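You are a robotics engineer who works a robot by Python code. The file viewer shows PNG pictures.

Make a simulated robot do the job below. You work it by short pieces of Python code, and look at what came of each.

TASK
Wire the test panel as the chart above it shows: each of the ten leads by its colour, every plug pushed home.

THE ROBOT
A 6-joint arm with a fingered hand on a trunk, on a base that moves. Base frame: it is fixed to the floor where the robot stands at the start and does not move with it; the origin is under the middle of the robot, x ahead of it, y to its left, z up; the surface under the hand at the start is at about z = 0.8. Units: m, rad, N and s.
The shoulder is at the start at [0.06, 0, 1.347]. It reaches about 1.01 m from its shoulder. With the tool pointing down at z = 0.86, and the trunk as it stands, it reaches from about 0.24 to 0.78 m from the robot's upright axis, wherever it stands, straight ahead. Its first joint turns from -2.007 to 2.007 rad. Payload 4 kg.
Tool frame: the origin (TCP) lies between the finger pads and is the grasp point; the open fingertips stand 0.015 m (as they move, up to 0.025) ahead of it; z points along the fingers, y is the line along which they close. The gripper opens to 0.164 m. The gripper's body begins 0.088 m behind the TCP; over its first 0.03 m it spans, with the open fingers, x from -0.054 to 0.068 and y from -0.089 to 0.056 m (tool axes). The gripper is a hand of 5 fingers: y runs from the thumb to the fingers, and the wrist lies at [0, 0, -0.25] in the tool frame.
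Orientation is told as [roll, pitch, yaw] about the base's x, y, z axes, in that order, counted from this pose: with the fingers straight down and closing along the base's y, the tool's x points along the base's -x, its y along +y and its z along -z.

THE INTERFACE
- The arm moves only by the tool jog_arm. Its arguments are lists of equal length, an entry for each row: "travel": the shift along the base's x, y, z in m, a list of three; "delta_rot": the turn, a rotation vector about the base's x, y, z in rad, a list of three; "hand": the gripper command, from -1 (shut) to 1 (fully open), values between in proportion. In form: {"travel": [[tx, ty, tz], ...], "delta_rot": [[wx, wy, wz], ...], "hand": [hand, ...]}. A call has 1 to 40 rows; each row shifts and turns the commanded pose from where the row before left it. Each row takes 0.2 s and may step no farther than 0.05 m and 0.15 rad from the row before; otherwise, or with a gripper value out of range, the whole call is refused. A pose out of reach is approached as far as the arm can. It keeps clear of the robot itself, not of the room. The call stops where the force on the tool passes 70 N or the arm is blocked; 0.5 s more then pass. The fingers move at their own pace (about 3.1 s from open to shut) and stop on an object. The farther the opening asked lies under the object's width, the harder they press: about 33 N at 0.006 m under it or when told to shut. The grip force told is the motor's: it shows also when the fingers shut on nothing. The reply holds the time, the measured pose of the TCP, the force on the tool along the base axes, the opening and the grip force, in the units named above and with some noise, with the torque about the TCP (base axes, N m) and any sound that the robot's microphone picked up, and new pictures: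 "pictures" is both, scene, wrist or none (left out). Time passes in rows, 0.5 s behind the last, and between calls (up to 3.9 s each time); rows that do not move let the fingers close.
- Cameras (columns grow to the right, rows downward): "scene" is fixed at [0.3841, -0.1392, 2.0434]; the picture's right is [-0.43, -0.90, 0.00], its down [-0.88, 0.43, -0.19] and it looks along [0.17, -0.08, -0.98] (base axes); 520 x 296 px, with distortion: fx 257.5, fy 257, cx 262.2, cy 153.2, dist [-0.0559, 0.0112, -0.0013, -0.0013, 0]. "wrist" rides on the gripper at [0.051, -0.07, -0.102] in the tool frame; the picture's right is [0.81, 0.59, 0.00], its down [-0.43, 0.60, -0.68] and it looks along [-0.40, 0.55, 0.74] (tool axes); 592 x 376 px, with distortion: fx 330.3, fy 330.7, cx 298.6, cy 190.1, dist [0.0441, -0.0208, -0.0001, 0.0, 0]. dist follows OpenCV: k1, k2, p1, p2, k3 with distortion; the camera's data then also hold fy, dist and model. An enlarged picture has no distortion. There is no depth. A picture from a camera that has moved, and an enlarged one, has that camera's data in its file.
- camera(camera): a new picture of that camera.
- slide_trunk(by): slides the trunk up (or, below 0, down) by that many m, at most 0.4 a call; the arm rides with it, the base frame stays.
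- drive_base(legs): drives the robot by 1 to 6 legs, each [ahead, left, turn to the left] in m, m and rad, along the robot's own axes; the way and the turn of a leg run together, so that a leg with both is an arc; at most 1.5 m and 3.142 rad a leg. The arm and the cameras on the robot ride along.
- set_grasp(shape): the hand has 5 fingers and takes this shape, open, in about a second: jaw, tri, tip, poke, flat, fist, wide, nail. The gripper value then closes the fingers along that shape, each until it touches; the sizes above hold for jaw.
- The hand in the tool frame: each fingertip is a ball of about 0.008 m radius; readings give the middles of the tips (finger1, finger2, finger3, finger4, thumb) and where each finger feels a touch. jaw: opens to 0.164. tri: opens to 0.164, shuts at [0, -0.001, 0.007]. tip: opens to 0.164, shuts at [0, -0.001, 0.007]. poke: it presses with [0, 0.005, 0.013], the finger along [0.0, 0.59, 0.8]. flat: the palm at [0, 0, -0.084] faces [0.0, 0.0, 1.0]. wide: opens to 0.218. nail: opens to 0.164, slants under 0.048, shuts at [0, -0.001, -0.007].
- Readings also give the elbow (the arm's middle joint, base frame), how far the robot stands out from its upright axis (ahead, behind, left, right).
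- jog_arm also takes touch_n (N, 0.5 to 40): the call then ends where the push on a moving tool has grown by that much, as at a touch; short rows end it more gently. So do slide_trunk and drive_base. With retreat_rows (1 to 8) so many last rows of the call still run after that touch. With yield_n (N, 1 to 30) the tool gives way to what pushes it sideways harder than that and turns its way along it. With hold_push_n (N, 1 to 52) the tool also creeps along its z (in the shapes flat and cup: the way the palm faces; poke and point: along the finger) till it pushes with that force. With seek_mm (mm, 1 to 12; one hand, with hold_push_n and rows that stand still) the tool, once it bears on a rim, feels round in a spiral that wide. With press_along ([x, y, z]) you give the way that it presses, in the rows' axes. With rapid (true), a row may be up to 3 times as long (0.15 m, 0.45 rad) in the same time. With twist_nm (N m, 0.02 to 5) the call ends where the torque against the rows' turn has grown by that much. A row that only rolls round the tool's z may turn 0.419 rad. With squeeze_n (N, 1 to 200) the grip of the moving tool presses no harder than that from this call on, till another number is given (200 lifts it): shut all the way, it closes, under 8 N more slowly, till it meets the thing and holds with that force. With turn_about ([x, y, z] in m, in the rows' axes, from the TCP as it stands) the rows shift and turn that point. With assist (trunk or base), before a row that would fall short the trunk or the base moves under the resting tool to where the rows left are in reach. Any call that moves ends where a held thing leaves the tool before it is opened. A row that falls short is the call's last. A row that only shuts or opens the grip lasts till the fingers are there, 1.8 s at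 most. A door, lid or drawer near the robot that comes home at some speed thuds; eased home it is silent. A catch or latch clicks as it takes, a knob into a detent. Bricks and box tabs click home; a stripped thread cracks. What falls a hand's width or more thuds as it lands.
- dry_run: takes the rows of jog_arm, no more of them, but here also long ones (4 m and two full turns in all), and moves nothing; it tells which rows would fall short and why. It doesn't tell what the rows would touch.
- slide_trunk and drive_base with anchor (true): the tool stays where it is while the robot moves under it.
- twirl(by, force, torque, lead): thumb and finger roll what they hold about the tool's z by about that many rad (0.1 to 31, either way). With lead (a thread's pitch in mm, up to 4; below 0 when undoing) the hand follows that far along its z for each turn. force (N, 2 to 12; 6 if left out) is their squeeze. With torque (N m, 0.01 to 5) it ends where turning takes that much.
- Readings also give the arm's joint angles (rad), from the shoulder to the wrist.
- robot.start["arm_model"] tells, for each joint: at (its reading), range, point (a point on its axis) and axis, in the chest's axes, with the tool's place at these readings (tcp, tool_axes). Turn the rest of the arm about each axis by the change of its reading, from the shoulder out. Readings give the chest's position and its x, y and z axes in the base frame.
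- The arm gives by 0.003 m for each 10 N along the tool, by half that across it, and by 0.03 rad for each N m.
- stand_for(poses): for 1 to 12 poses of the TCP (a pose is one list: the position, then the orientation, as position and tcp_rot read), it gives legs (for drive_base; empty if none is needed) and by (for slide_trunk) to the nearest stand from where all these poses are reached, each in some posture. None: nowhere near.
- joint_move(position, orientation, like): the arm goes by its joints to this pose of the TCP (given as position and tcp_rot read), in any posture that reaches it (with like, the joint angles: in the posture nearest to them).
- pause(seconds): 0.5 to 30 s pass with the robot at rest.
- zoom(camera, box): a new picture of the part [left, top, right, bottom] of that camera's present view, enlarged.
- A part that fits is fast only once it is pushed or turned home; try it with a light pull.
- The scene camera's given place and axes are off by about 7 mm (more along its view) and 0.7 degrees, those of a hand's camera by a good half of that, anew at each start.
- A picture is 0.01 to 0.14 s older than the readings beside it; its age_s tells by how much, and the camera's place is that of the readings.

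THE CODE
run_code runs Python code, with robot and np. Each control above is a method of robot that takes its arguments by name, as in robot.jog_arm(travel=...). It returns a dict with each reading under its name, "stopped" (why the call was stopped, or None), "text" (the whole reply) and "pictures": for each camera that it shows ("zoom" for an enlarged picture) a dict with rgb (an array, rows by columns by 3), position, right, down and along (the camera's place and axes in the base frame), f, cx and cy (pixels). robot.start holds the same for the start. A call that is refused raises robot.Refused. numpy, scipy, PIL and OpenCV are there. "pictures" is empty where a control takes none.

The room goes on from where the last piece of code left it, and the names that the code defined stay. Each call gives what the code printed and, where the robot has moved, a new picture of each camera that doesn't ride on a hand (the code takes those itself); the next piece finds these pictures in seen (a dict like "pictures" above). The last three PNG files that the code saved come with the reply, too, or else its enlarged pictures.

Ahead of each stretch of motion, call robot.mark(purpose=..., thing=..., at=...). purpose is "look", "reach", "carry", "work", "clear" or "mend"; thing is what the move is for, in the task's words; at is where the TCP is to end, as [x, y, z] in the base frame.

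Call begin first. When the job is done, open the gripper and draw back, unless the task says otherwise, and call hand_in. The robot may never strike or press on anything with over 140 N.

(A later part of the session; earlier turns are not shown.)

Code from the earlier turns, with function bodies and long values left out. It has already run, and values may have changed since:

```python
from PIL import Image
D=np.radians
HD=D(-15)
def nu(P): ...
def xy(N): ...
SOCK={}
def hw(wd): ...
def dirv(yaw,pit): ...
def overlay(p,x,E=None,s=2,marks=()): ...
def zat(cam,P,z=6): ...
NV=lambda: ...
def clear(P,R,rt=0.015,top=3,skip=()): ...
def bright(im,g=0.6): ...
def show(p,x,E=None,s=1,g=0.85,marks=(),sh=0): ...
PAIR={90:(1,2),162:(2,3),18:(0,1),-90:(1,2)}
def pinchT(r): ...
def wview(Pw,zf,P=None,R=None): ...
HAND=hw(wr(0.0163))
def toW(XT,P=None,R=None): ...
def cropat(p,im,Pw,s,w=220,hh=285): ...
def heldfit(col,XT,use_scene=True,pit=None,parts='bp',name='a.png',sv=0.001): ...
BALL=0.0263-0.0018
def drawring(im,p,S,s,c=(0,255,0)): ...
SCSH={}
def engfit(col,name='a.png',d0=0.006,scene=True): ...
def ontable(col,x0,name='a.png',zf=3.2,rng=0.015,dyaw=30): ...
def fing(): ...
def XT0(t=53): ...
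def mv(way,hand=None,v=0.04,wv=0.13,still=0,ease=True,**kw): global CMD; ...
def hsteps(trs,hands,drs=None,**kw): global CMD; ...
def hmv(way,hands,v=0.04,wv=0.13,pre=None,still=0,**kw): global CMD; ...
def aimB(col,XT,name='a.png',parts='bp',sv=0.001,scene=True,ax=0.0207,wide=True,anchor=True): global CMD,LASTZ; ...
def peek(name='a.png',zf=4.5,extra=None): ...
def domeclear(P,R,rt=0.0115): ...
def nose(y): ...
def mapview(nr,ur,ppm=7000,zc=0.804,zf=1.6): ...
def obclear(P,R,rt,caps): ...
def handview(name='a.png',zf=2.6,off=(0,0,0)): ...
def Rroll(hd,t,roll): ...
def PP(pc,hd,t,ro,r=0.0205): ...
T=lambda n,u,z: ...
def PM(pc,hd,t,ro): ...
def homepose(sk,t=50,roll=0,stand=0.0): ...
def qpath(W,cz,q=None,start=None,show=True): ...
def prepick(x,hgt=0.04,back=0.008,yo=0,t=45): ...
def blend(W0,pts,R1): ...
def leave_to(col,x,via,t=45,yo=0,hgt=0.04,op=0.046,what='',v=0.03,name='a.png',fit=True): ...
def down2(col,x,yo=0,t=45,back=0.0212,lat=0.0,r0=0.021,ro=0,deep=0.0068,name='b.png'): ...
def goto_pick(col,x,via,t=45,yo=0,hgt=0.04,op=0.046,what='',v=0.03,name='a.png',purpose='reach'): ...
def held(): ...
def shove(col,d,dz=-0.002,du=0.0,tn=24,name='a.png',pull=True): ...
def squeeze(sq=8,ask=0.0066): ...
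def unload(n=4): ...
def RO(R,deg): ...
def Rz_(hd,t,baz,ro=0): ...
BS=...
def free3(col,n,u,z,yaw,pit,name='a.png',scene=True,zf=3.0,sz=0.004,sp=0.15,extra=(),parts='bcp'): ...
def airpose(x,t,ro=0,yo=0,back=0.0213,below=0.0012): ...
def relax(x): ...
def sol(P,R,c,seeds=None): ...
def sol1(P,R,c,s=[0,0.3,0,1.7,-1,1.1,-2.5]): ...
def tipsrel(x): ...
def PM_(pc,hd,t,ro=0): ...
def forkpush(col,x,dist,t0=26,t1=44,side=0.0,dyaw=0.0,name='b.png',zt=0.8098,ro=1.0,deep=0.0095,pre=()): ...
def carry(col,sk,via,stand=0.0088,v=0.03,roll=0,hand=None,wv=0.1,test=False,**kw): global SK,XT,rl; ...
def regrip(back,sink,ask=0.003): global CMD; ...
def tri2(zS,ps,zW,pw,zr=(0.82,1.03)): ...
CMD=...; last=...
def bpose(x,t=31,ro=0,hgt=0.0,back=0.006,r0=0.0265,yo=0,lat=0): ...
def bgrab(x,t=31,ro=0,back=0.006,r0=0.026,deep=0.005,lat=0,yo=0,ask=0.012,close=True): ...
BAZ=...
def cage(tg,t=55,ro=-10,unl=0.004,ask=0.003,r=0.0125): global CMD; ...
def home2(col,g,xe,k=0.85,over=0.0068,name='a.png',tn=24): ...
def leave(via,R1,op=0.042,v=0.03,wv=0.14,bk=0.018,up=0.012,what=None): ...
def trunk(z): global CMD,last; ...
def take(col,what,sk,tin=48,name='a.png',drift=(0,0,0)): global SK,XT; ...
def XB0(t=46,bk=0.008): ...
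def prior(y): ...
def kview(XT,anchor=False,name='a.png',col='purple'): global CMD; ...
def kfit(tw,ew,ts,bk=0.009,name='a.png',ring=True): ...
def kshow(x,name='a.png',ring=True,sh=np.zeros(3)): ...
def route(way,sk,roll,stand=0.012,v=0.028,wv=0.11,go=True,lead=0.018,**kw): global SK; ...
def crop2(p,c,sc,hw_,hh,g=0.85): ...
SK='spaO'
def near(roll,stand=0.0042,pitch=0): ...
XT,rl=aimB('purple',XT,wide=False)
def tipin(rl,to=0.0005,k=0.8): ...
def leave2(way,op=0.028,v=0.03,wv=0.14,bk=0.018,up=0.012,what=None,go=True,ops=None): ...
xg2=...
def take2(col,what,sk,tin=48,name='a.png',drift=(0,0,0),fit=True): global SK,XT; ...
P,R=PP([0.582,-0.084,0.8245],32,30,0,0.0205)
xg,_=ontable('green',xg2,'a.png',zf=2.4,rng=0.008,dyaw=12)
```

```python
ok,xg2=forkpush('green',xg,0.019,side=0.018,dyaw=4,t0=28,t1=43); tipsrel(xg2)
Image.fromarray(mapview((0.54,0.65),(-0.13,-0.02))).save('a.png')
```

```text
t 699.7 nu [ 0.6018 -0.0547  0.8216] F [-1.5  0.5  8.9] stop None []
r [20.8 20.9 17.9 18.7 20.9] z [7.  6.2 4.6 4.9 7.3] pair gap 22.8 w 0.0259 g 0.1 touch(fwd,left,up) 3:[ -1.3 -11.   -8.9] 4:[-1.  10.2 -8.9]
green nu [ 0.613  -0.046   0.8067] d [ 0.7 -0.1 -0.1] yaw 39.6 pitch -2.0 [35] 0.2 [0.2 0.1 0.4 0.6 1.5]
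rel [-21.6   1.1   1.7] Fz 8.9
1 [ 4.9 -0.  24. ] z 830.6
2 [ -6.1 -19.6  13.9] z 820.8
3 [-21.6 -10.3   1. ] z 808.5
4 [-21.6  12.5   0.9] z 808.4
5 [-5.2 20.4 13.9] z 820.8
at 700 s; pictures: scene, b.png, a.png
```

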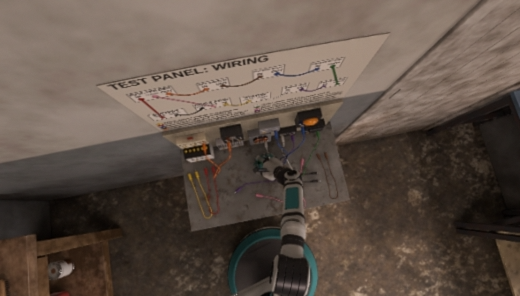

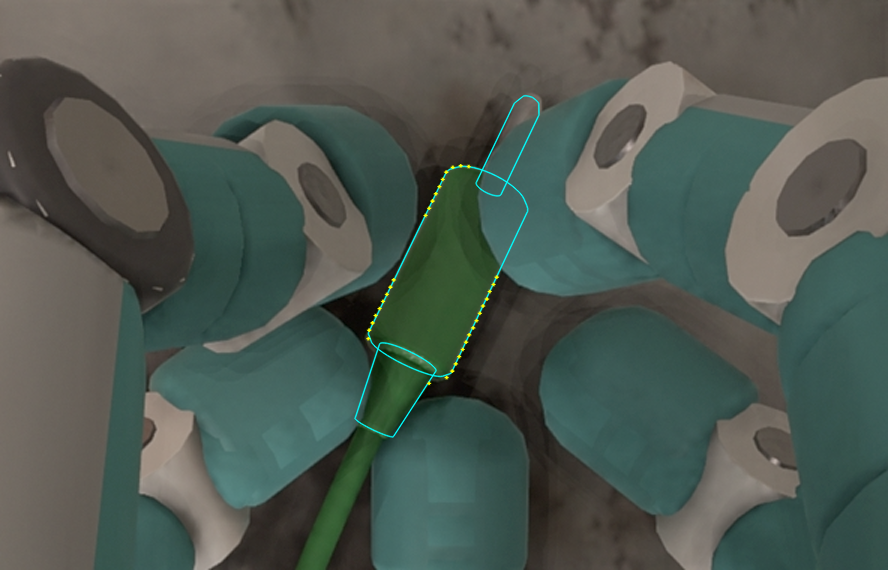

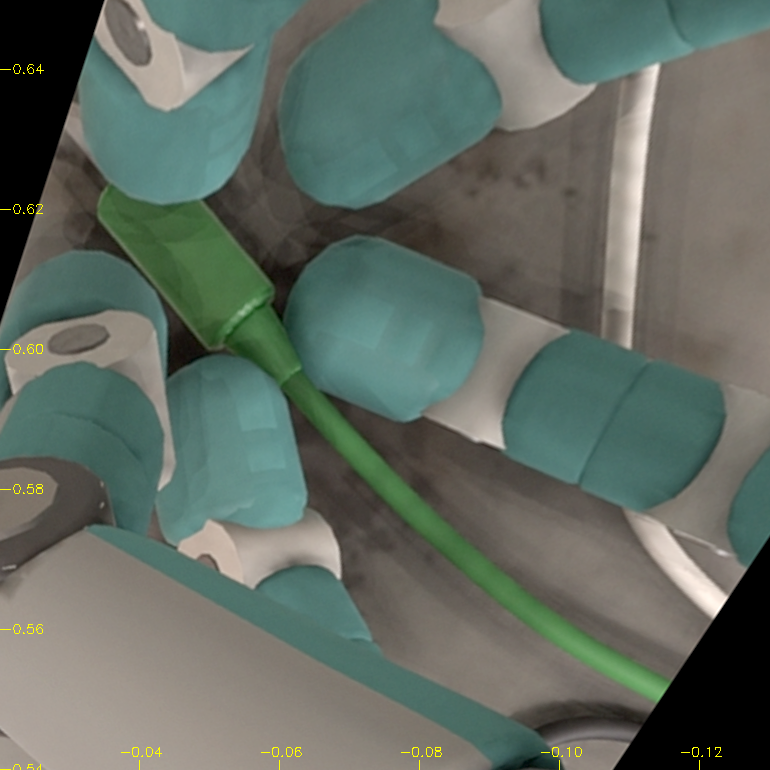

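```python
def take2(col,what,sk,tin=48,name='a.png',drift=(0,0,0),fit=True,sink=0.0024):
    global XT,SK
    hsteps([[0,0,-sink*0.8],[0,0,-sink*0.2],[0,0,0]],[hw(0.0066)]*3,squeeze_n=8); fing()
    t=np.array(last['fingertips']); i,j=PAIR[BAZ]
    if np.linalg.norm(t[i]-t[j])<0.0145 or not held(): handview(name); return False
    SK=sk; robot.mark(purpose='carry',thing=what,at=(SOCK[sk]-NV()*0.05).tolist())
    d=xy(np.array(drift,float)); hsteps([[0,0,0.0021],[0,0,0.0022],[0,0,0.003],d*0.3+[0,0,0.004],d*0.4+[0,0,0.005],d*0.3+[0,0,0.003]],[hw(0.003)]*6,squeeze_n=8); fing(); ok=held()
    if fit: XT=heldfit(col,XT0(tin),True,name=name); print('in-hand pitch',round(np.degrees(np.arcsin(XT[5])),1))
    return ok
ok=take2('green','green plug to lamp E','lampE',drift=(-0.002,0.001,0))
```

```text
t 700.8 nu [ 0.6017 -0.0556  0.8184] F [-2.3 -2.1  7.5] stop None []
r [11.7 14.2 11.4 11.9 12.5] z [6.9 7.  6.  5.3 7.3] pair gap 17.1 w 0.008 g 0.1 touch(fwd,left,up) 3:[ 1.3 -7.2 -2.9] 4:[ 1.8  6.7 -3.2]
t 702.4 nu [ 0.6004 -0.0533  0.834 ] F [ 0.3 -0.   0.5] stop None []
r [ 7.1 10.8  6.1  8.4 10.2] z [10.3 12.8 10.1 11.7 10. ] pair gap 9.0 w 0.0001 g 8.0 touch(fwd,left,up) 
NO HOLD
held: yaw 46.8 pitch -2.7 pinch [-21.   -0.9   0.6] [17, 56] 0.83 [0.5 0.1 0.8 0.7 1.7] [-1.5  3.5 -0.3]
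in-hand pitch 45.3
at 703 s; pictures: scene, a.png
```

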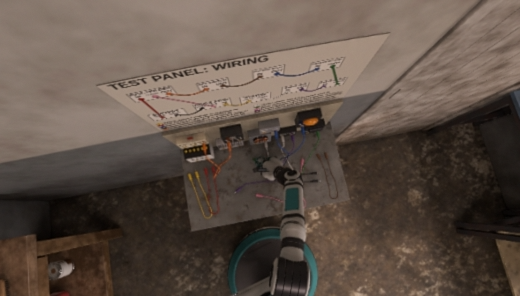

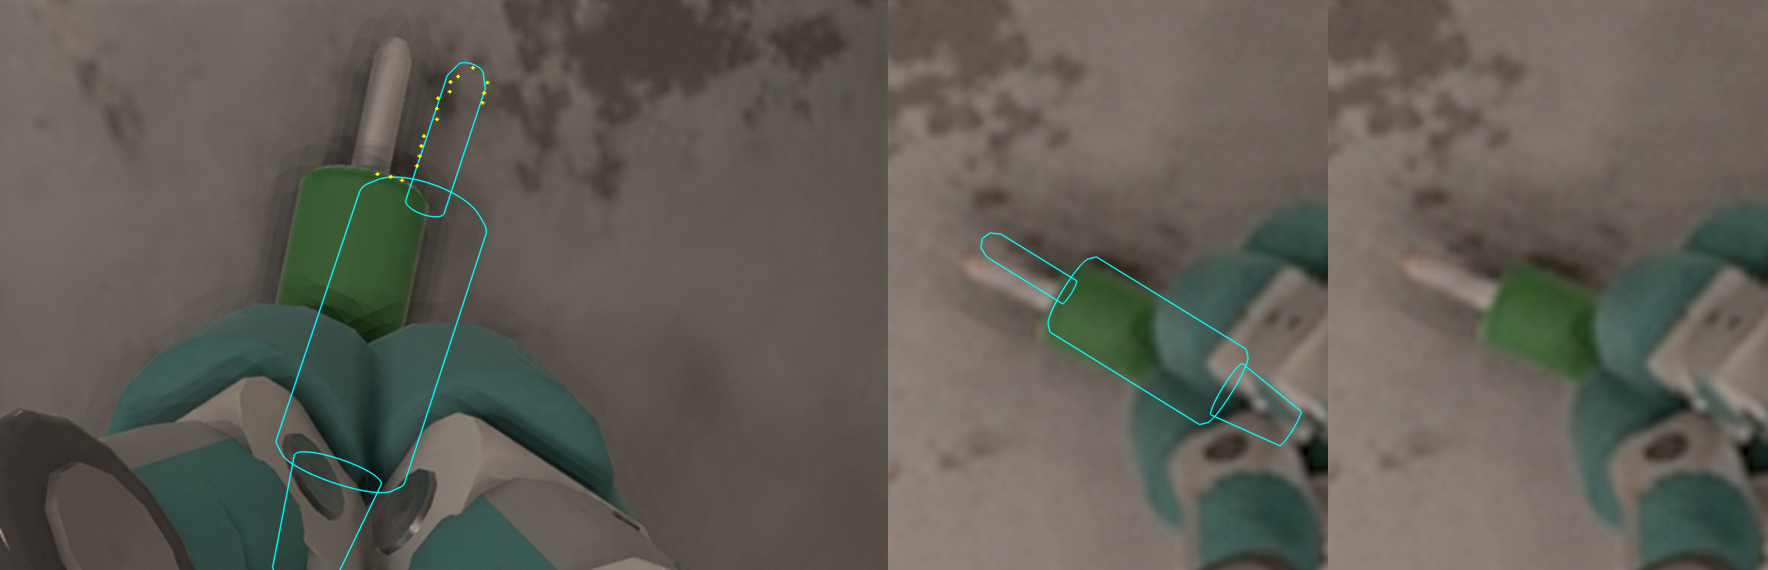

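```python
robot.mark(purpose='mend',thing='green plug for lamp E',at=CMD[0].tolist())
x0=np.r_[xy([0.617,-0.037,0.8067]),HD+D(50),0]
P,R=PP(nu(x0[:3]-dirv(x0[3],0)*0.023)+[0,0,0.016],48,43,0,0.021)
hmv([(P,R)],[hw(0.026)],v=0.01,wv=0.08,still=0); fing()
xg,_=ontable('green',x0,'a.png',zf=2.4,rng=0.008,dyaw=12)
Image.fromarray(mapview((0.54,0.65),(-0.12,-0.01))).save('b.png')
```

```text
t 703.8 nu [ 0.6068 -0.049   0.8387] err [-0.6 -0.  -0.7] F [ 1.1 -0.  -0.2] stop None [] q [0.611, 0.625, 0.0, 1.768, 1.11, 0.791, -0.152]
r [20.7 20.8 20.6 22.2 20.7] z [6.3 6.6 7.1 5.3 7. ] pair gap 26.5 w 0.0259 g 0.1 touch(fwd,left,up) 
green nu [ 0.6205 -0.0348  0.8067] d [ 3.5  2.2 -0. ] yaw 53.8 pitch -1.8 [50] 0.31 [0.2 0.1 0.4 0.6 1.6]
at 704 s; pictures: scene, a.png, b.png
```

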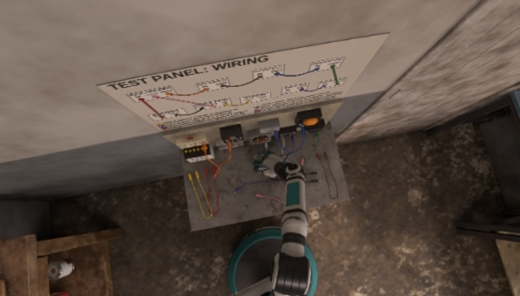

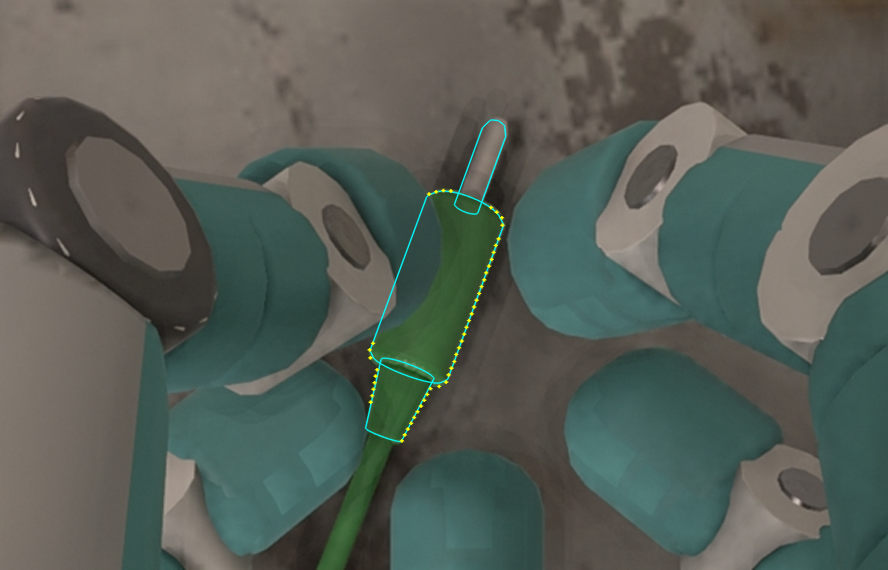

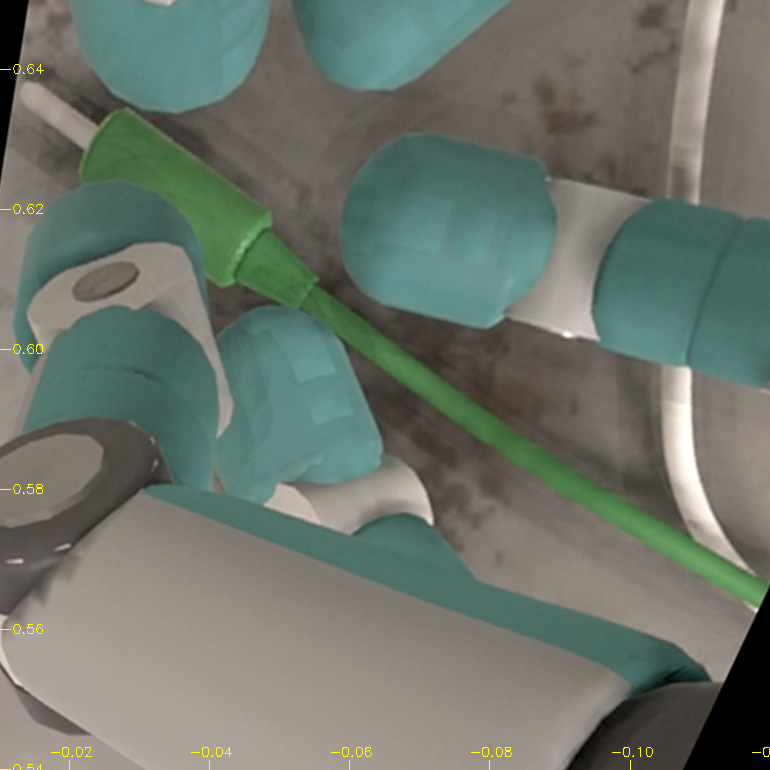

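```python
a=dirv(xg[3],0); pp=nu(xg[:3]-a*0.0205); pp[2]=0.8085; P,R=PP(pp,52.5,43,0,0.021); print(clear(P,R,0.021,4),obclear(P,R,0.021,BS))
robot.mark(purpose='reach',thing='green plug for lamp E',at=P.tolist())
ok,xg2=down2('green',xg,yo=-D(1.3),t=43,back=0.0205,deep=0.0092); tipsrel(xg2)
```

```text
[(-0.6, 'table', 'f3.0'), (2.5, 'plug_staP', 'f2.1'), (33.1, 'sta', 'f2.2'), (39.2, 'coils', 'f2.2')] (-6.2, 'wrist')
t 705.8 nu [ 0.6115 -0.0461  0.8202] F [-1.2 -1.9 11.7] stop None []
r [20.7 20.8 17.8 17.1 20.7] z [6.3 6.6 5.2 5.1 7. ] pair gap 23.9 w 0.0259 g 0.1 touch(fwd,left,up) 3:[ -0.9 -11.4  -8. ] 4:[-1.9 11.4 -8.1]
green nu [ 0.6206 -0.0344  0.8066] d [ 0.1  0.4 -0.1] yaw 54.5 pitch -1.6 [34] 0.15 [0.2 0.1 0.4 0.7 1.5]
rel [-20.6   0.3   1.2] Fz 11.7
1 [ 4.  -0.1 23.2] z 829.6
2 [ -6.4 -19.3  13.3] z 820.0
3 [-21.  -11.7   0.6] z 807.7
4 [-20.2  12.3   0.6] z 807.7
5 [-5.  20.  12.7] z 819.4
at 706 s; pictures: scene, b.png
```

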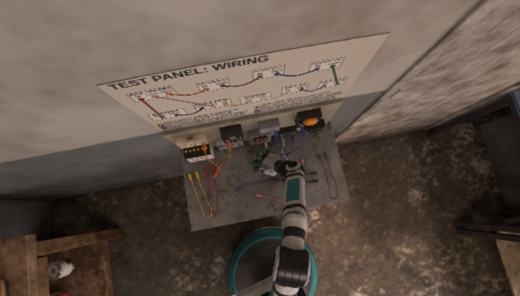

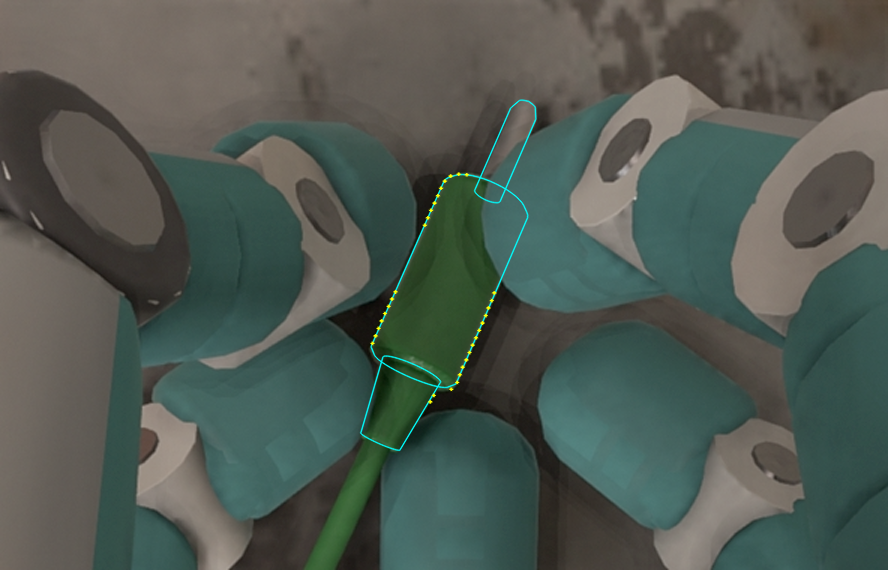

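```python
def take2(col,what,sk,tin=48,name='a.png',drift=(0,0,0),fit=True):
    global XT,SK
    hsteps([[0,0,-0.002],[0,0,0],[0,0,0]],[hw(0.0066)]*3,squeeze_n=8); fing(); ask=0.003
    if last['grasp_force']<6 or not held():
        hsteps([[0,0,0]],[hw(0.003)],squeeze_n=8); fing(); ask=0.003
    t=np.array(last['fingertips']); i,j=PAIR[BAZ]
    if np.linalg.norm(t[i]-t[j])<0.0145 or last['grasp_force']<6 or not held(): handview(name); return False
    SK=sk; robot.mark(purpose='carry',thing=what,at=(SOCK[sk]-NV()*0.05).tolist())
    d=xy(np.array(drift,float)); hsteps([[0,0,0.0021],[0,0,0.0022],[0,0,0.003],d*0.3+[0,0,0.004],d*0.4+[0,0,0.005],d*0.3+[0,0,0.003]],[hw(ask)]*6,squeeze_n=8); fing(); ok=held()
    if fit: XT=heldfit(col,XT0(tin),True,name=name); print('in-hand pitch',round(np.degrees(np.arcsin(XT[5])),1))
    return ok
ok=take2('green','green plug to lamp E','lampE',drift=(-0.004,-0.002,0))
```

```text
t 706.9 nu [ 0.6114 -0.0447  0.8172] F [-1.6 -2.   8.6] stop None []
r [10.5 11.7 10.6  9.8 11.5] z [4.8 6.3 5.  4.4 6.1] pair gap 15.3 w 0.0099 g 7.3 touch(fwd,left,up) 3:[ 2.  -5.3 -1.2]
NO HOLD
t 712.1 nu [ 0.6114 -0.0445  0.8168] F [-1.6 -1.8  5.7] stop None []
r [10.5 11.7 10.8 10.3 11.5] z [4.8 6.3 5.2 4.9 6.1] pair gap 17.1 w 0.0094 g 7.5 touch(fwd,left,up) 3:[ 1.7 -5.3 -0.5]
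NO HOLD
at 712 s; pictures: scene, a.png
```

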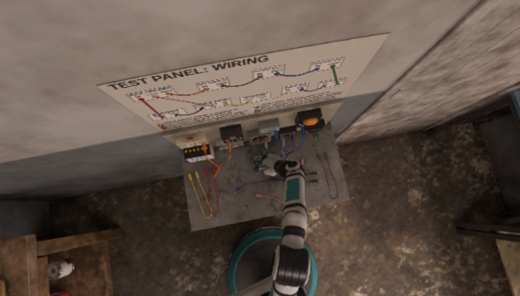

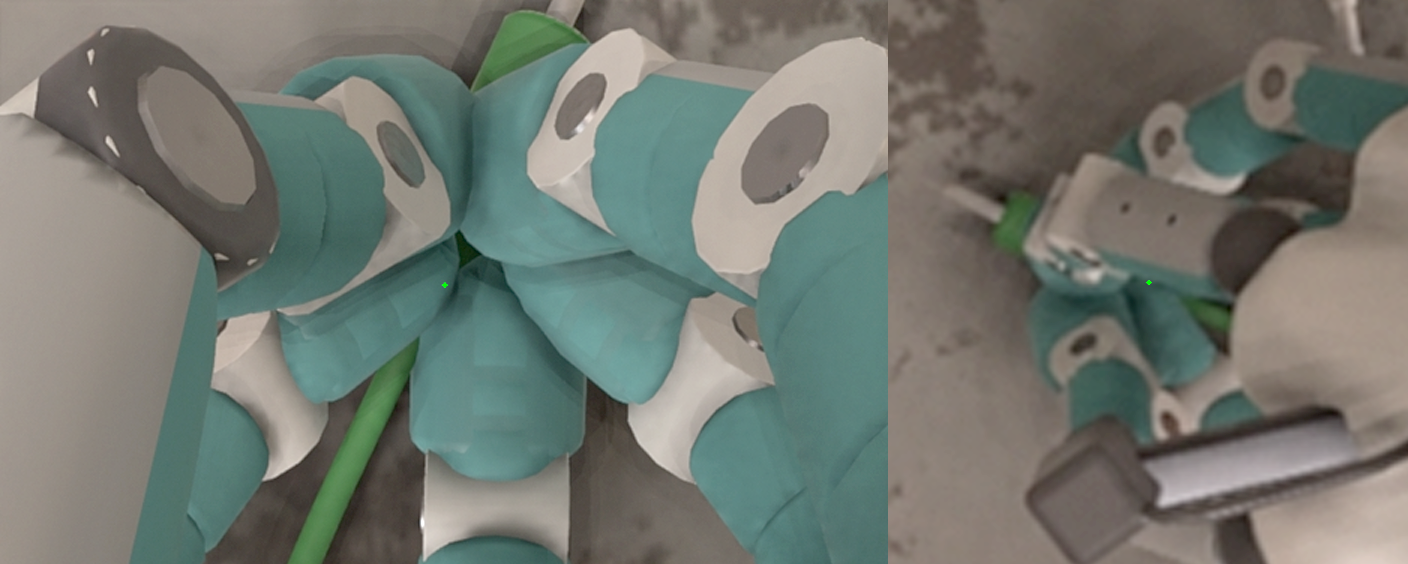

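```python
SK='lampE'; robot.mark(purpose='carry',thing='green plug to lamp E',at=(SOCK[SK]-NV()*0.05).tolist())
d=xy([-0.004,-0.003,0]); hsteps([[0,0,0.0021],[0,0,0.0022],[0,0,0.003],d*0.3+[0,0,0.004],d*0.4+[0,0,0.005],d*0.3+[0,0,0.003]],[HAND]*6,squeeze_n=8); fing(); ok=held()
XT=heldfit('green',XT0(48),True,name='a.png'); print('in-hand pitch',round(np.degrees(np.arcsin(XT[5])),1))
```

```text
t 713.9 nu [ 0.6084 -0.048   0.8323] F [-0.4  0.3  0. ] stop None []
r [10.5 11.7 11.5  9.7 11.5] z [4.8 6.3 5.3 4.7 6.1] pair gap 16.1 w 0.0094 g 7.9 touch(fwd,left,up) 3:[ 2.8 -5.   1.7]
NO HOLD
held: yaw 53.9 pitch -6.4 pinch [-20.5  -0.8   1.4] [37, 48] 0.38 [0.4 0.1 0.7 0.4 0.8] [0.1 1.2 0. ]
in-hand pitch 49.4
at 714 s; pictures: scene, a.png
```

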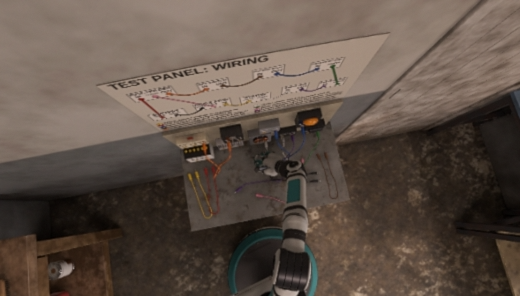

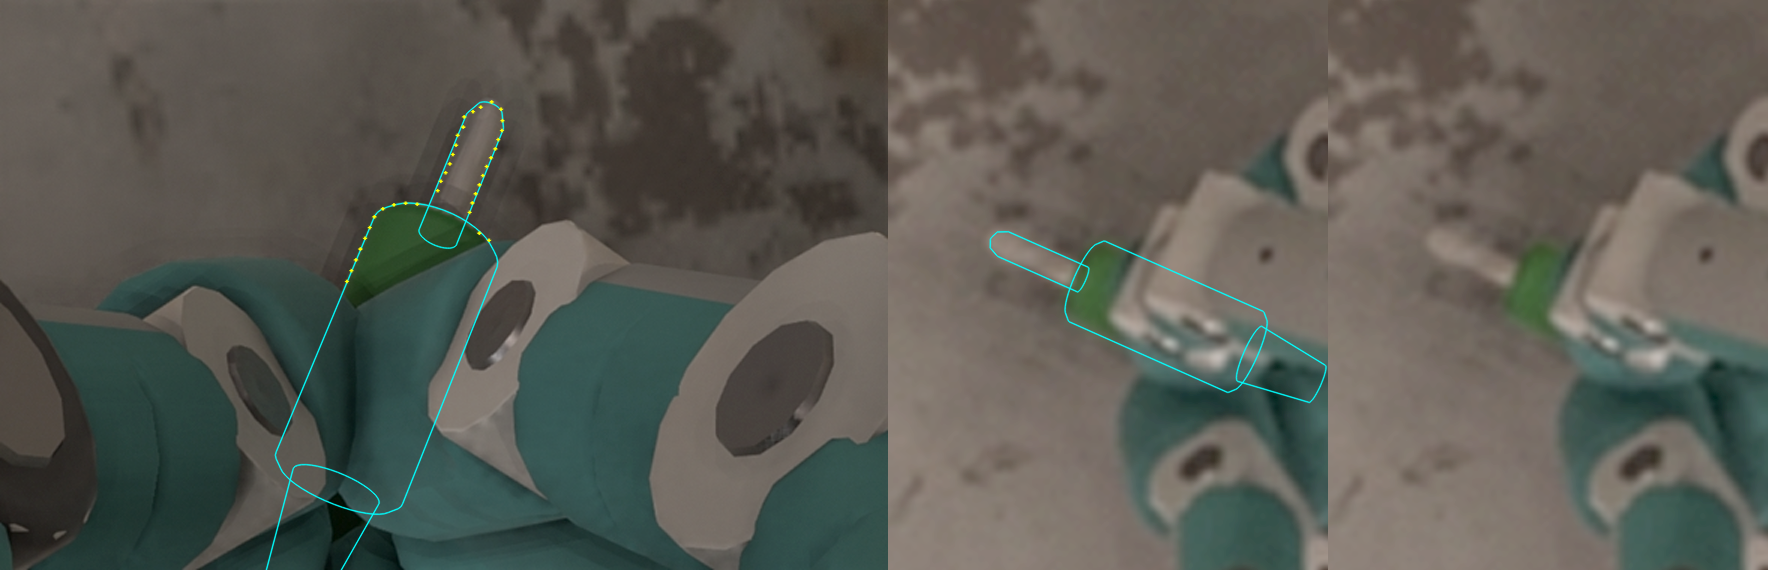

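```python
for ro in (0,6,12,18,24):
  for t in (50,55,58):
    R=Rroll(0,t,ro); P=SOCK['lampE']+xy([-0.0315,0,-0.002])-R@pinchT(0.0125); print(ro,t,clear(P,R,0.0115,2),domeclear(P,R),obclear(P,R,0.012,BS))
way=[([0.565,-0.055,0.85],42,46,0),([0.47,-0.085,0.885],20,48,0),([0.44,-0.20,0.93],6,49,5),([0.49,-0.295,0.985],0,49,12)]
route(way,'lampE',12,stand=0.014,go=False)
```

```text
0 50 [(-8.1, 'dome', 'f1.1'), (8.5, 'lamp', 'f1.0')] (np.float64(3.4), 'f1.1') (17.6, 'f5.1')
0 55 [(-5.2, 'dome', 'f1.1'), (10.0, 'lamp', 'f1.0')] (np.float64(7.3), 'f1.1') (17.4, 'f5.1')
0 58 [(-3.9, 'dome', 'f1.1'), (10.9, 'plug_lampI', 'f5.1')] (np.float64(9.2), 'f1.1') (17.2, 'f5.1')
6 50 [(-4.8, 'dome', 'f1.1'), (8.5, 'lamp', 'f1.0')] (np.float64(7.1), 'f1.1') (20.2, 'f4.1')
6 55 [(-3.5, 'dome', 'f1.1'), (10.0, 'lamp', 'f1.0')] (np.float64(10.2), 'f1.1') (19.8, 'f4.1')
6 58 [(-2.4, 'dome', 'f1.1'), (11.0, 'lamp', 'f1.0')] (np.float64(12.0), 'f1.1') (19.4, 'f4.1')
12 50 [(-0.2, 'dome', 'f1.1'), (8.5, 'lamp', 'f1.0')] (np.float64(11.2), 'f1.1') (20.7, 'f4.1')
12 55 [(0.0, 'dome', 'f1.1'), (10.0, 'lamp', 'f1.0')] (np.float64(13.7), 'f1.1') (20.2, 'f4.1')
12 58 [(0.8, 'dome', 'f1.1'), (11.0, 'lamp', 'f1.0')] (np.float64(15.4), 'f1.1') (19.8, 'f4.1')
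18 50 [(3.9, 'dome', 'f1.1'), (8.5, 'lamp', 'f1.0')] (np.float64(15.2), 'f5.1') (21.5, 'f4.1')
18 55 [(4.1, 'dome', 'f1.1'), (10.0, 'lamp', 'f1.0')] (np.float64(17.6), 'f1.1') (20.7, 'f4.1')
18 58 [(4.7, 'dome', 'f1.1'), (11.0, 'lamp', 'f1.0')] (np.float64(18.6), 'f1.1') (20.2, 'f4.1')
24 50 [(6.2, 'dome', 'f5.1'), (8.5, 'lamp', 'f1.0')] (np.float64(14.6), 'f5.1') (22.5, 'f4.1')
24 55 [(8.0, 'dome', 'f5.1'), (10.0, 'lamp', 'f1.0')] (np.float64(16.9), 'f5.1') (21.4, 'f4.1')
24 58 [(8.8, 'dome', 'f1.1'), (11.0, 'lamp', 'f1.0')] (np.float64(18.0), 'f5.1') (20.8, 'f4.1')
clear (18.3, 'dome', 'f1.1') blue (9.5, 'f3.2') orange (106.0, 'cam') in [(2.6, 'dome', 'f1.1'), (17.5, 'lamp', 'f1.0')]
    [ 0.65  0.49  0.    1.98  1.28  0.75 -0.27] min|q6| 0.75
    [ 0.73  0.14  0.    2.4   1.64  0.58 -0.4 ] min|q6| 0.58
    [ 1.    0.08  0.    2.33  1.41  0.66 -0.09] min|q6| 0.59
    [1.08 0.23 0.   1.98 1.17 0.78 0.33] min|q6| 0.67
    [0.91 0.42 0.   1.66 1.08 0.69 0.6 ] min|q6| 0.69
    [0.89 0.46 0.   1.6  1.06 0.69 0.64] min|q6| 0.69
at 714 s; pictures: none, as the robot has not moved
```

```python
way[-1]=([0.49,-0.295,0.985],0,49,15)
route(way,'lampE',15,stand=0.014)
if last['grasp_force']>6 and not last['stopped']: XT,rl=aimB('green',XT)
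```

```text
clear (19.0, 'dome', 'f1.1') blue (9.6, 'f3.2') orange (106.0, 'cam') in [(4.1, 'dome', 'f1.1'), (17.5, 'lamp', 'f1.0')]
t 720.7 nu [ 0.6306 -0.2964  1.0125] err [ 1.8 -0.1  1.4] F [ 1.  -0.2 -0.3] stop None []
r [10.5 11.7 11.5  9.7 11.5] z [4.8 6.3 5.3 4.7 6.1] pair gap 16.1 w 0.0098 g 8.0 touch(fwd,left,up) 3:[ 2.5 -5.4  1.2]
NO HOLD
cands [(np.float64(41.1), [0.5, 2.3]), (np.float64(41.1), [0.5, 2.4]), (np.float64(41.0), [0.5, 2.3]), (np.float64(41.0), [0.5, 2.4]), (np.float64(40.8), [0.4, 1.9])]
ring [-1.5 -0.8 -0.9] 96 scene [0. 0. 0.] 0.4 | ball rel [-11.7   0.8   2.6] yaw 0.2 pitch 2.8 pinch [-20.4  -1.    2.3] [39, 53] 0.2 [0.4 0.2 0.9 0.3 0.9] sh [0.5 0.3 0. ]
at 721 s; pictures: scene, a.png
```

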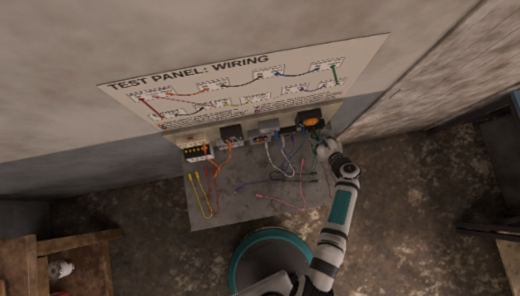

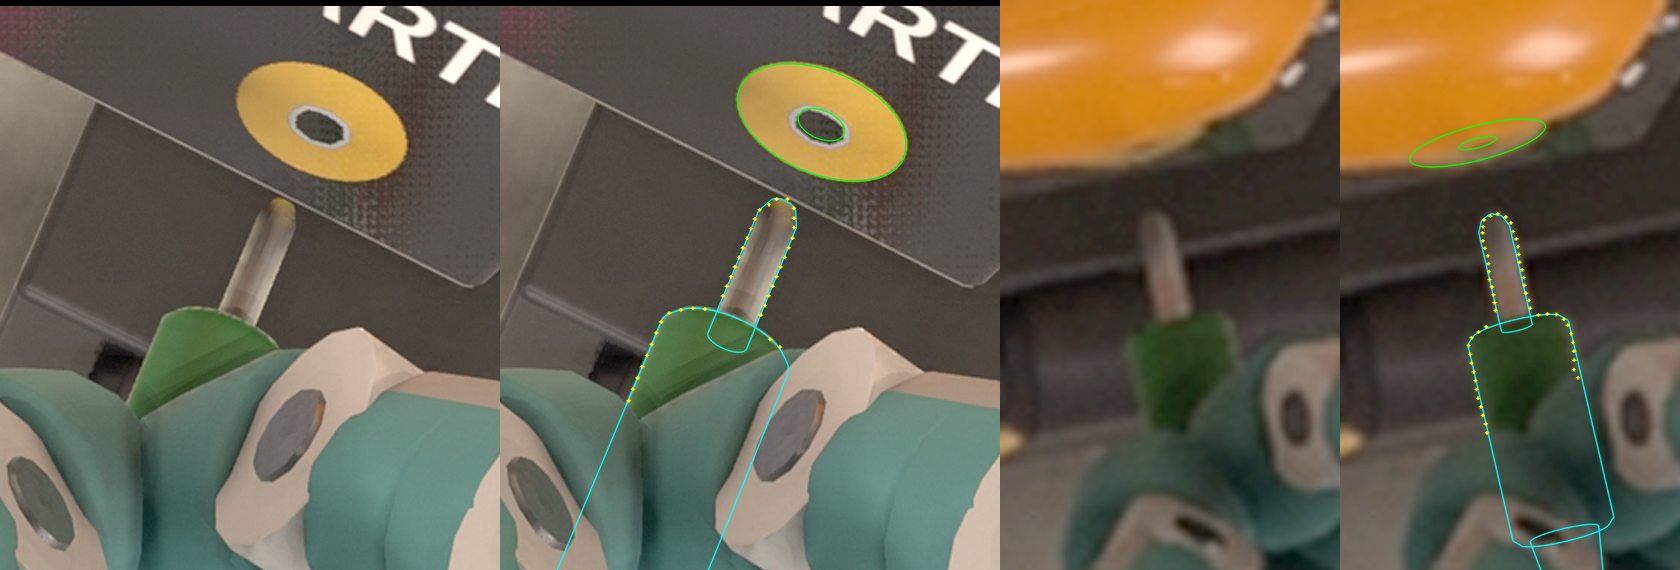

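```python
robot.mark(purpose='work',thing='green plug into lamp E',at=(CMD[0]+NV()*0.026).tolist())
near(15); XT,rl=aimB('green',XT,wide=False)
```

```text
t 722.1 nu [ 0.6382 -0.2999  1.0124] err [-0.9 -3.8  0.1] F [ 0.7  0.1 -0.2] stop None []
r [10.5 11.7 11.5  9.7 11.5] z [4.8 6.3 5.3 4.7 6.1] pair gap 16.1 w 0.0098 g 8.1 touch(fwd,left,up) 3:[ 2.3 -4.3  2. ]
cands [(np.float64(42.3), [0.1, -0.5])]
ring [0.2 0.1 0.1] 85 scene [0. 0. 0.] 0.32 | ball rel [-4.5 -1.8 -0.4] yaw -0.1 pitch 0.2 pinch [-20.6  -1.    2.8] [42, 51] 0.3 [0.4 0.2 0.9 0.3 0.9] sh [0.4 0.3 0.1]
at 722 s; pictures: scene, a.png
```

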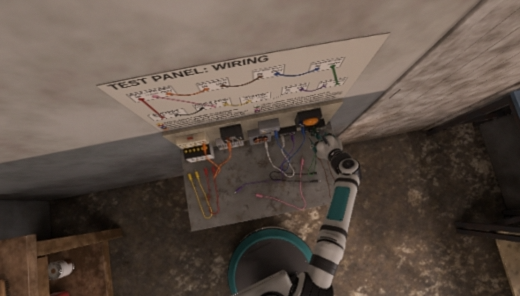

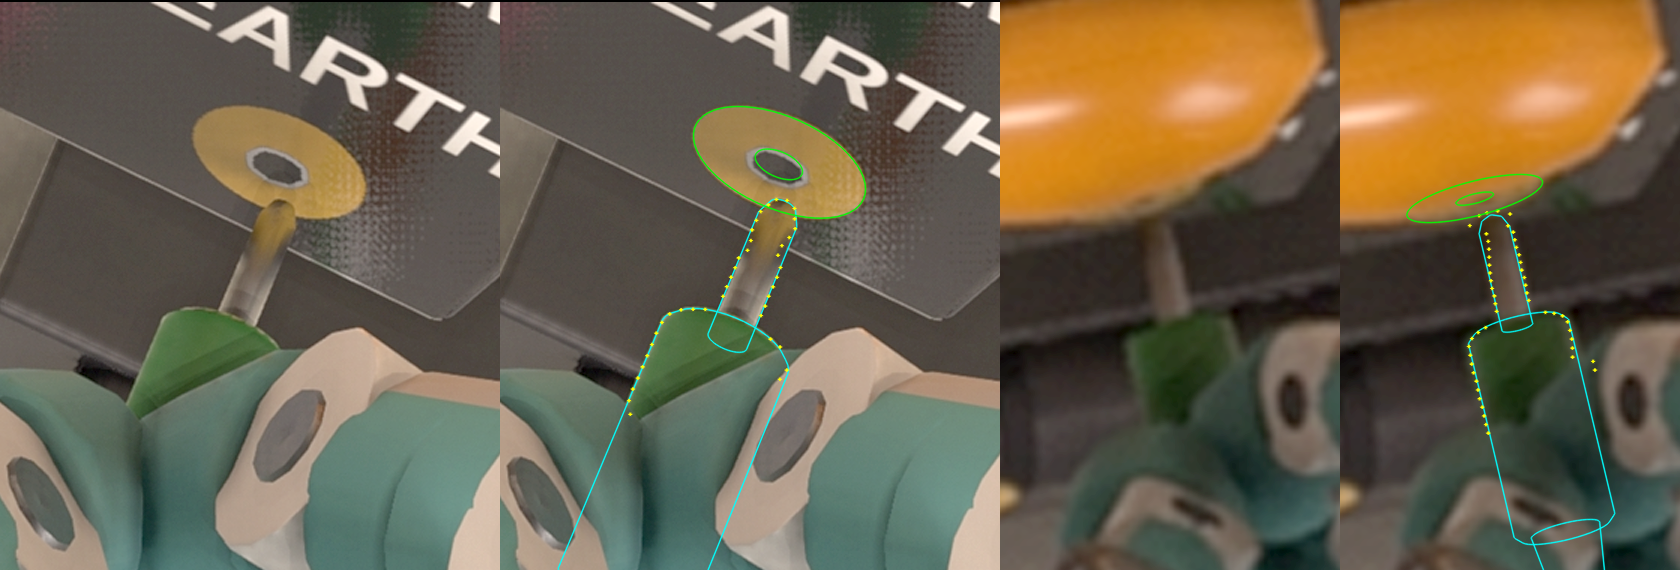

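```python
mv([(CMD[0]+xy([0.0015,0.0016,0.0004]),CMD[1])],v=0.0012,ease=False,still=1); XT,rl=aimB('green',XT,wide=False)
```

```text
t 725.3 nu [ 0.6395 -0.2962  1.0113] err [-0.6  0.  -1.2] F [0.3 0.8 0.1] stop None []
cands [(np.float64(42.4), [-0.2, -2.7])]
ring [-0.2 -0.2 -0.1] 86 scene [0. 0. 0.] 0.29 | ball rel [-2.7 -0.2 -1.9] yaw -0.5 pitch -1.9 pinch [-21.1  -1.1   2.7] [42, 49] 0.39 [0.4 0.2 0.9 0.3 0.9] sh [0.1 0.1 0. ]
at 725 s; pictures: scene, a.png
```

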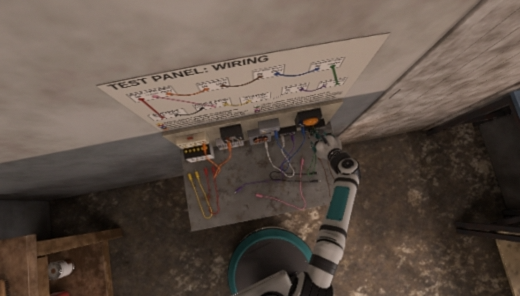

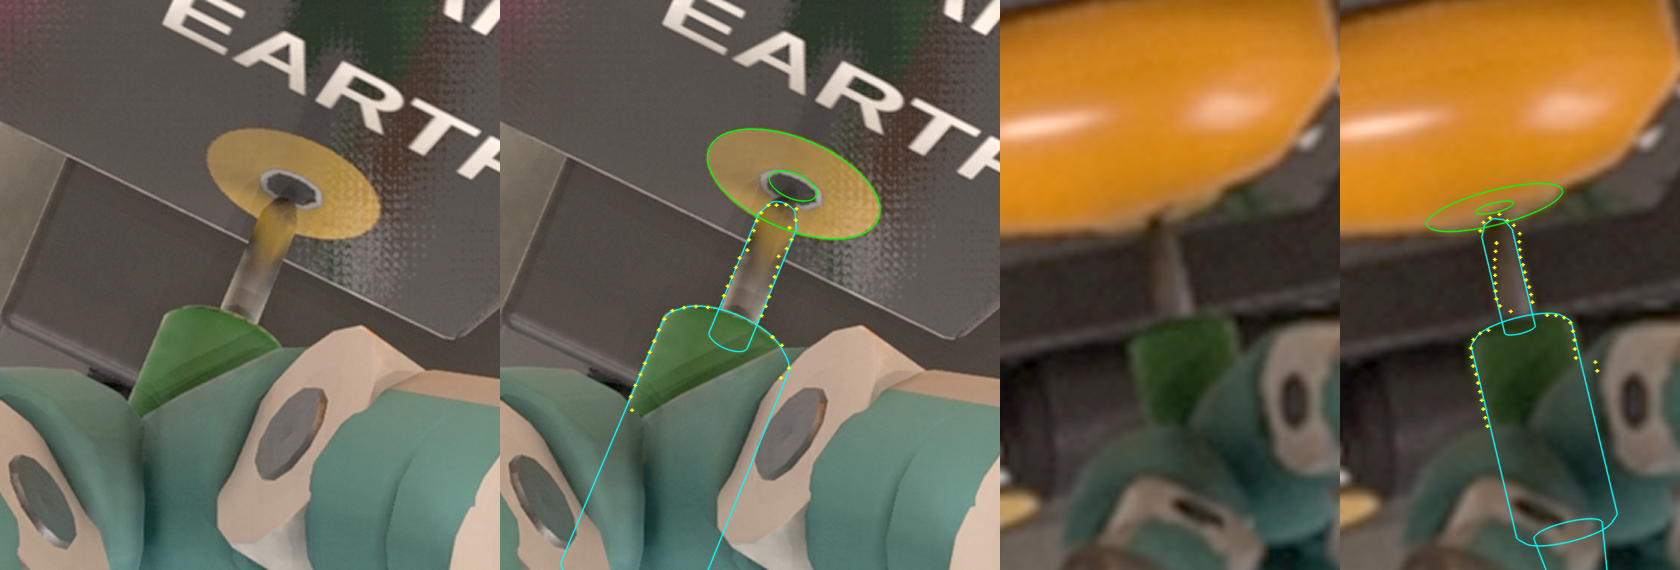

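```python
print({k:np.round(nu(v)*1000,1) for k,v in SCSH.items()},BALL)
zs=zat('scene',SOCK[SK]-NV()*0.008,6); x=toW(XT); B=SOCK[SK]-NV()*0.006
i1=cropat(zs,bright(overlay(zs,None,None,12),0.7),B,12,330,330); i2=cropat(zs,drawring(show(zs,x,None,12,0.7),zs,SOCK[SK],12),B,12,330,330)
Image.fromarray(np.hstack([i1,i2])).save('a.png')
z=wview(SOCK[SK]+NV()*0.004,3.6); xm=x.copy(); a=dirv(*x[3:5]); xm[:3]=x[:3]-2*NV()*((x[:3]-SOCK[SK])@NV()); am=a-2*NV()*(a@NV()); xm[3]=np.arctan2(am[1],am[0]); xm[4]=np.arcsin(am[2])
Image.fromarray(np.hstack([bright(overlay(z,None,None,1.5),0.6),show(z,xm,None,1.5,0.6)])).save('b.png')
```

```text
{'spaI': array([ 0.1, -0.6,  0.1]), 'flaO': array([-0.1,  0.1, -0. ]), 'lampI': array([ 0.1,  0.2, -0. ]), 'keyI': array([-0.2, -0.1, -0.1]), 'fusO': array([-0.1,  0. , -0. ]), 'staP': array([-0.1,  0. , -0. ]), 'spaO': array([0.2, 0.2, 0. ])} 0.0245
at 730 s; pictures: a.png, b.png
```

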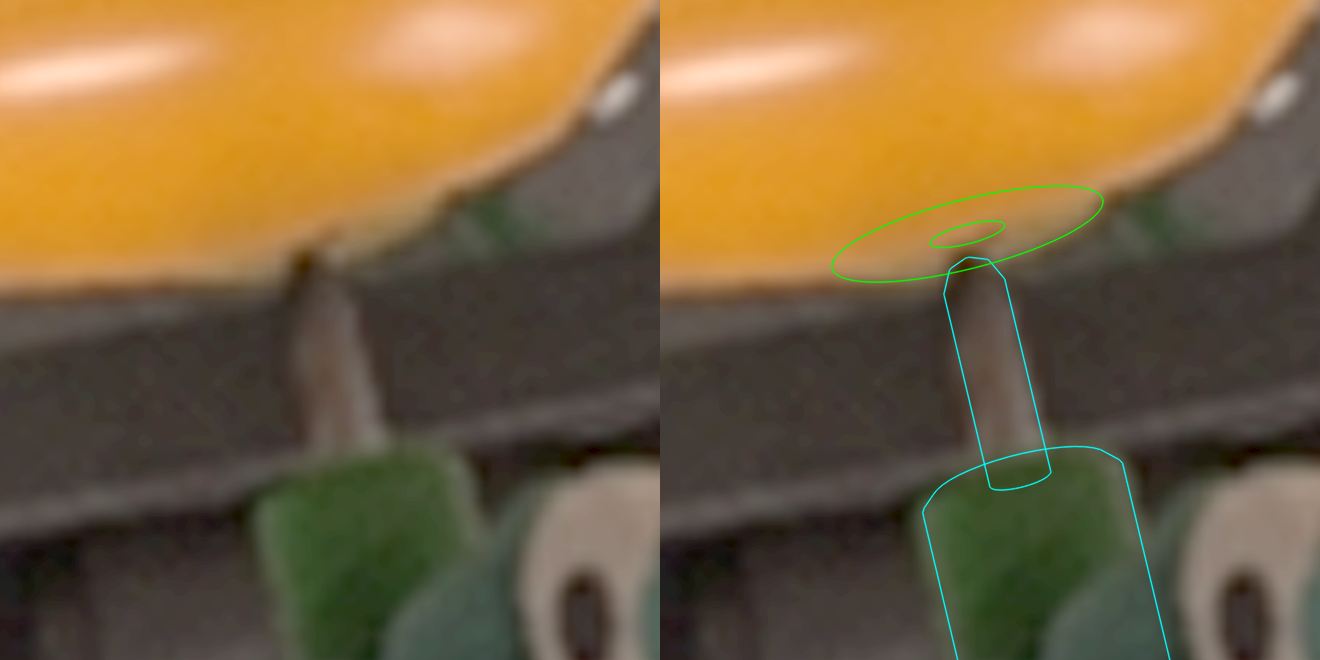

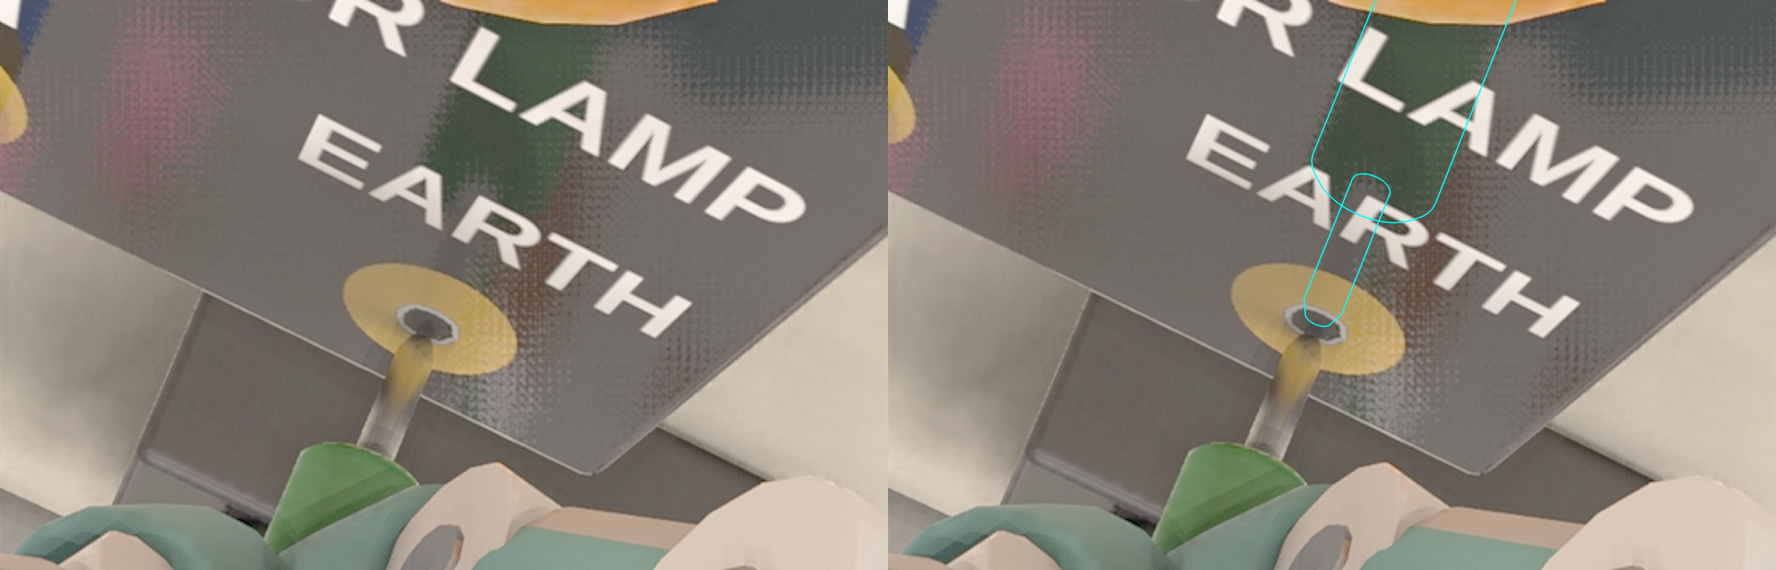

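```python
tipin(rl,k=0.9); peek('a.png'); print(last['contact_force'])
```

```text
t 732.8 nu [ 0.6431 -0.2957  1.0149] err [-0.1  0.1  1.1] F [-1.4 -0.2 -0.7] stop None []
r [10.5 11.7 11.5  9.7 11.5] z [4.8 6.3 5.3 4.7 6.1] pair gap 16.1 w 0.0098 g 7.9 touch(fwd,left,up) 3:[ 2.5 -4.7  1.2]
[-1.4, 0.2, -0.7]
at 733 s; pictures: scene, a.png
```

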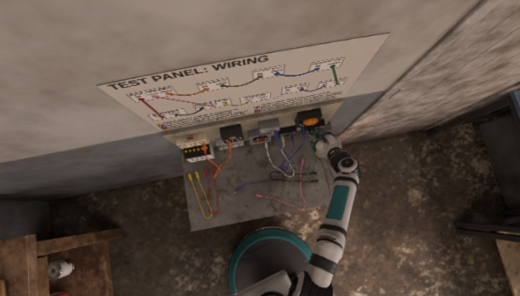

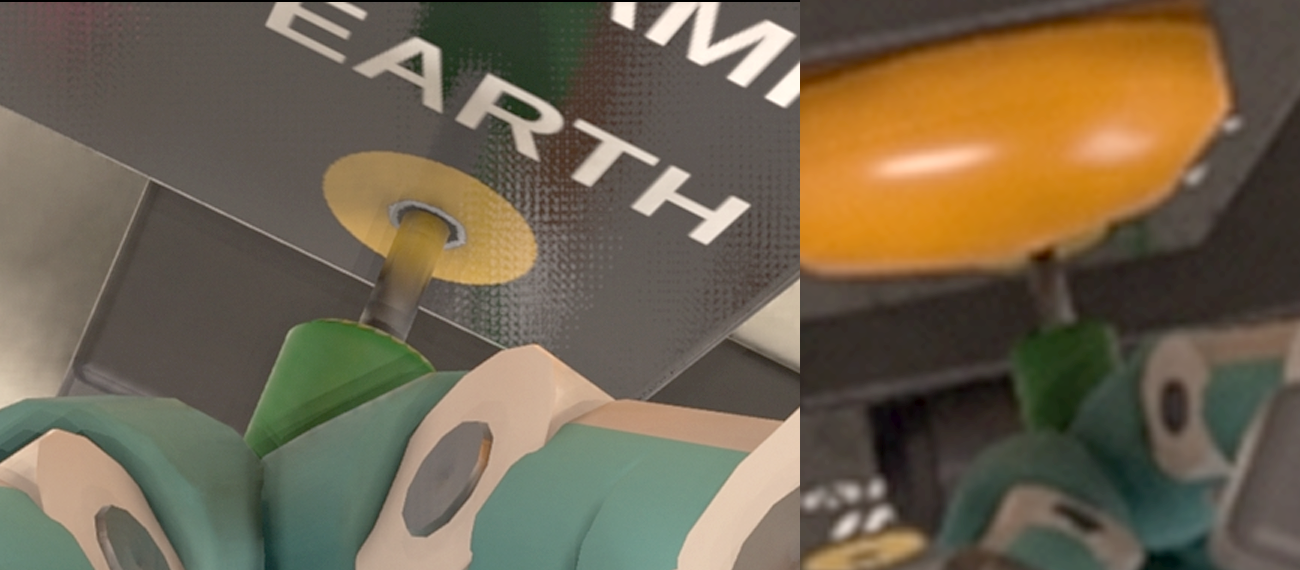

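```python
mv([(CMD[0]+NV()*0.0058+[0,0,-0.0003],CMD[1])],v=0.0021,ease=False); fing()
g,xe=engfit('green','a.png',0.007)
```

```text
t 735.8 nu [ 0.6467 -0.2971  1.0137] err [-2.3 -1.3 -0.3] F [-3.1  0.4 -0.7] stop None []
r [10.5 10.3 11.5  9.6 11.4] z [4.8 6.  5.3 5.8 5.5] pair gap 15.5 w 0.0098 g 7.8 touch(fwd,left,up) 3:[ 1.3 -3.7  1.2] 4:[ 2.   6.1 -0.2]
gap 7.2 yaw -0.4 pitch 1.3 pinch rel [-40.5  -0.7   3.5] ring [-0.8 -1.3 -0.2] 81 [16, 23] [0.3 0.2 0.8 0.8 2.3]
at 736 s; pictures: scene, a.png
```

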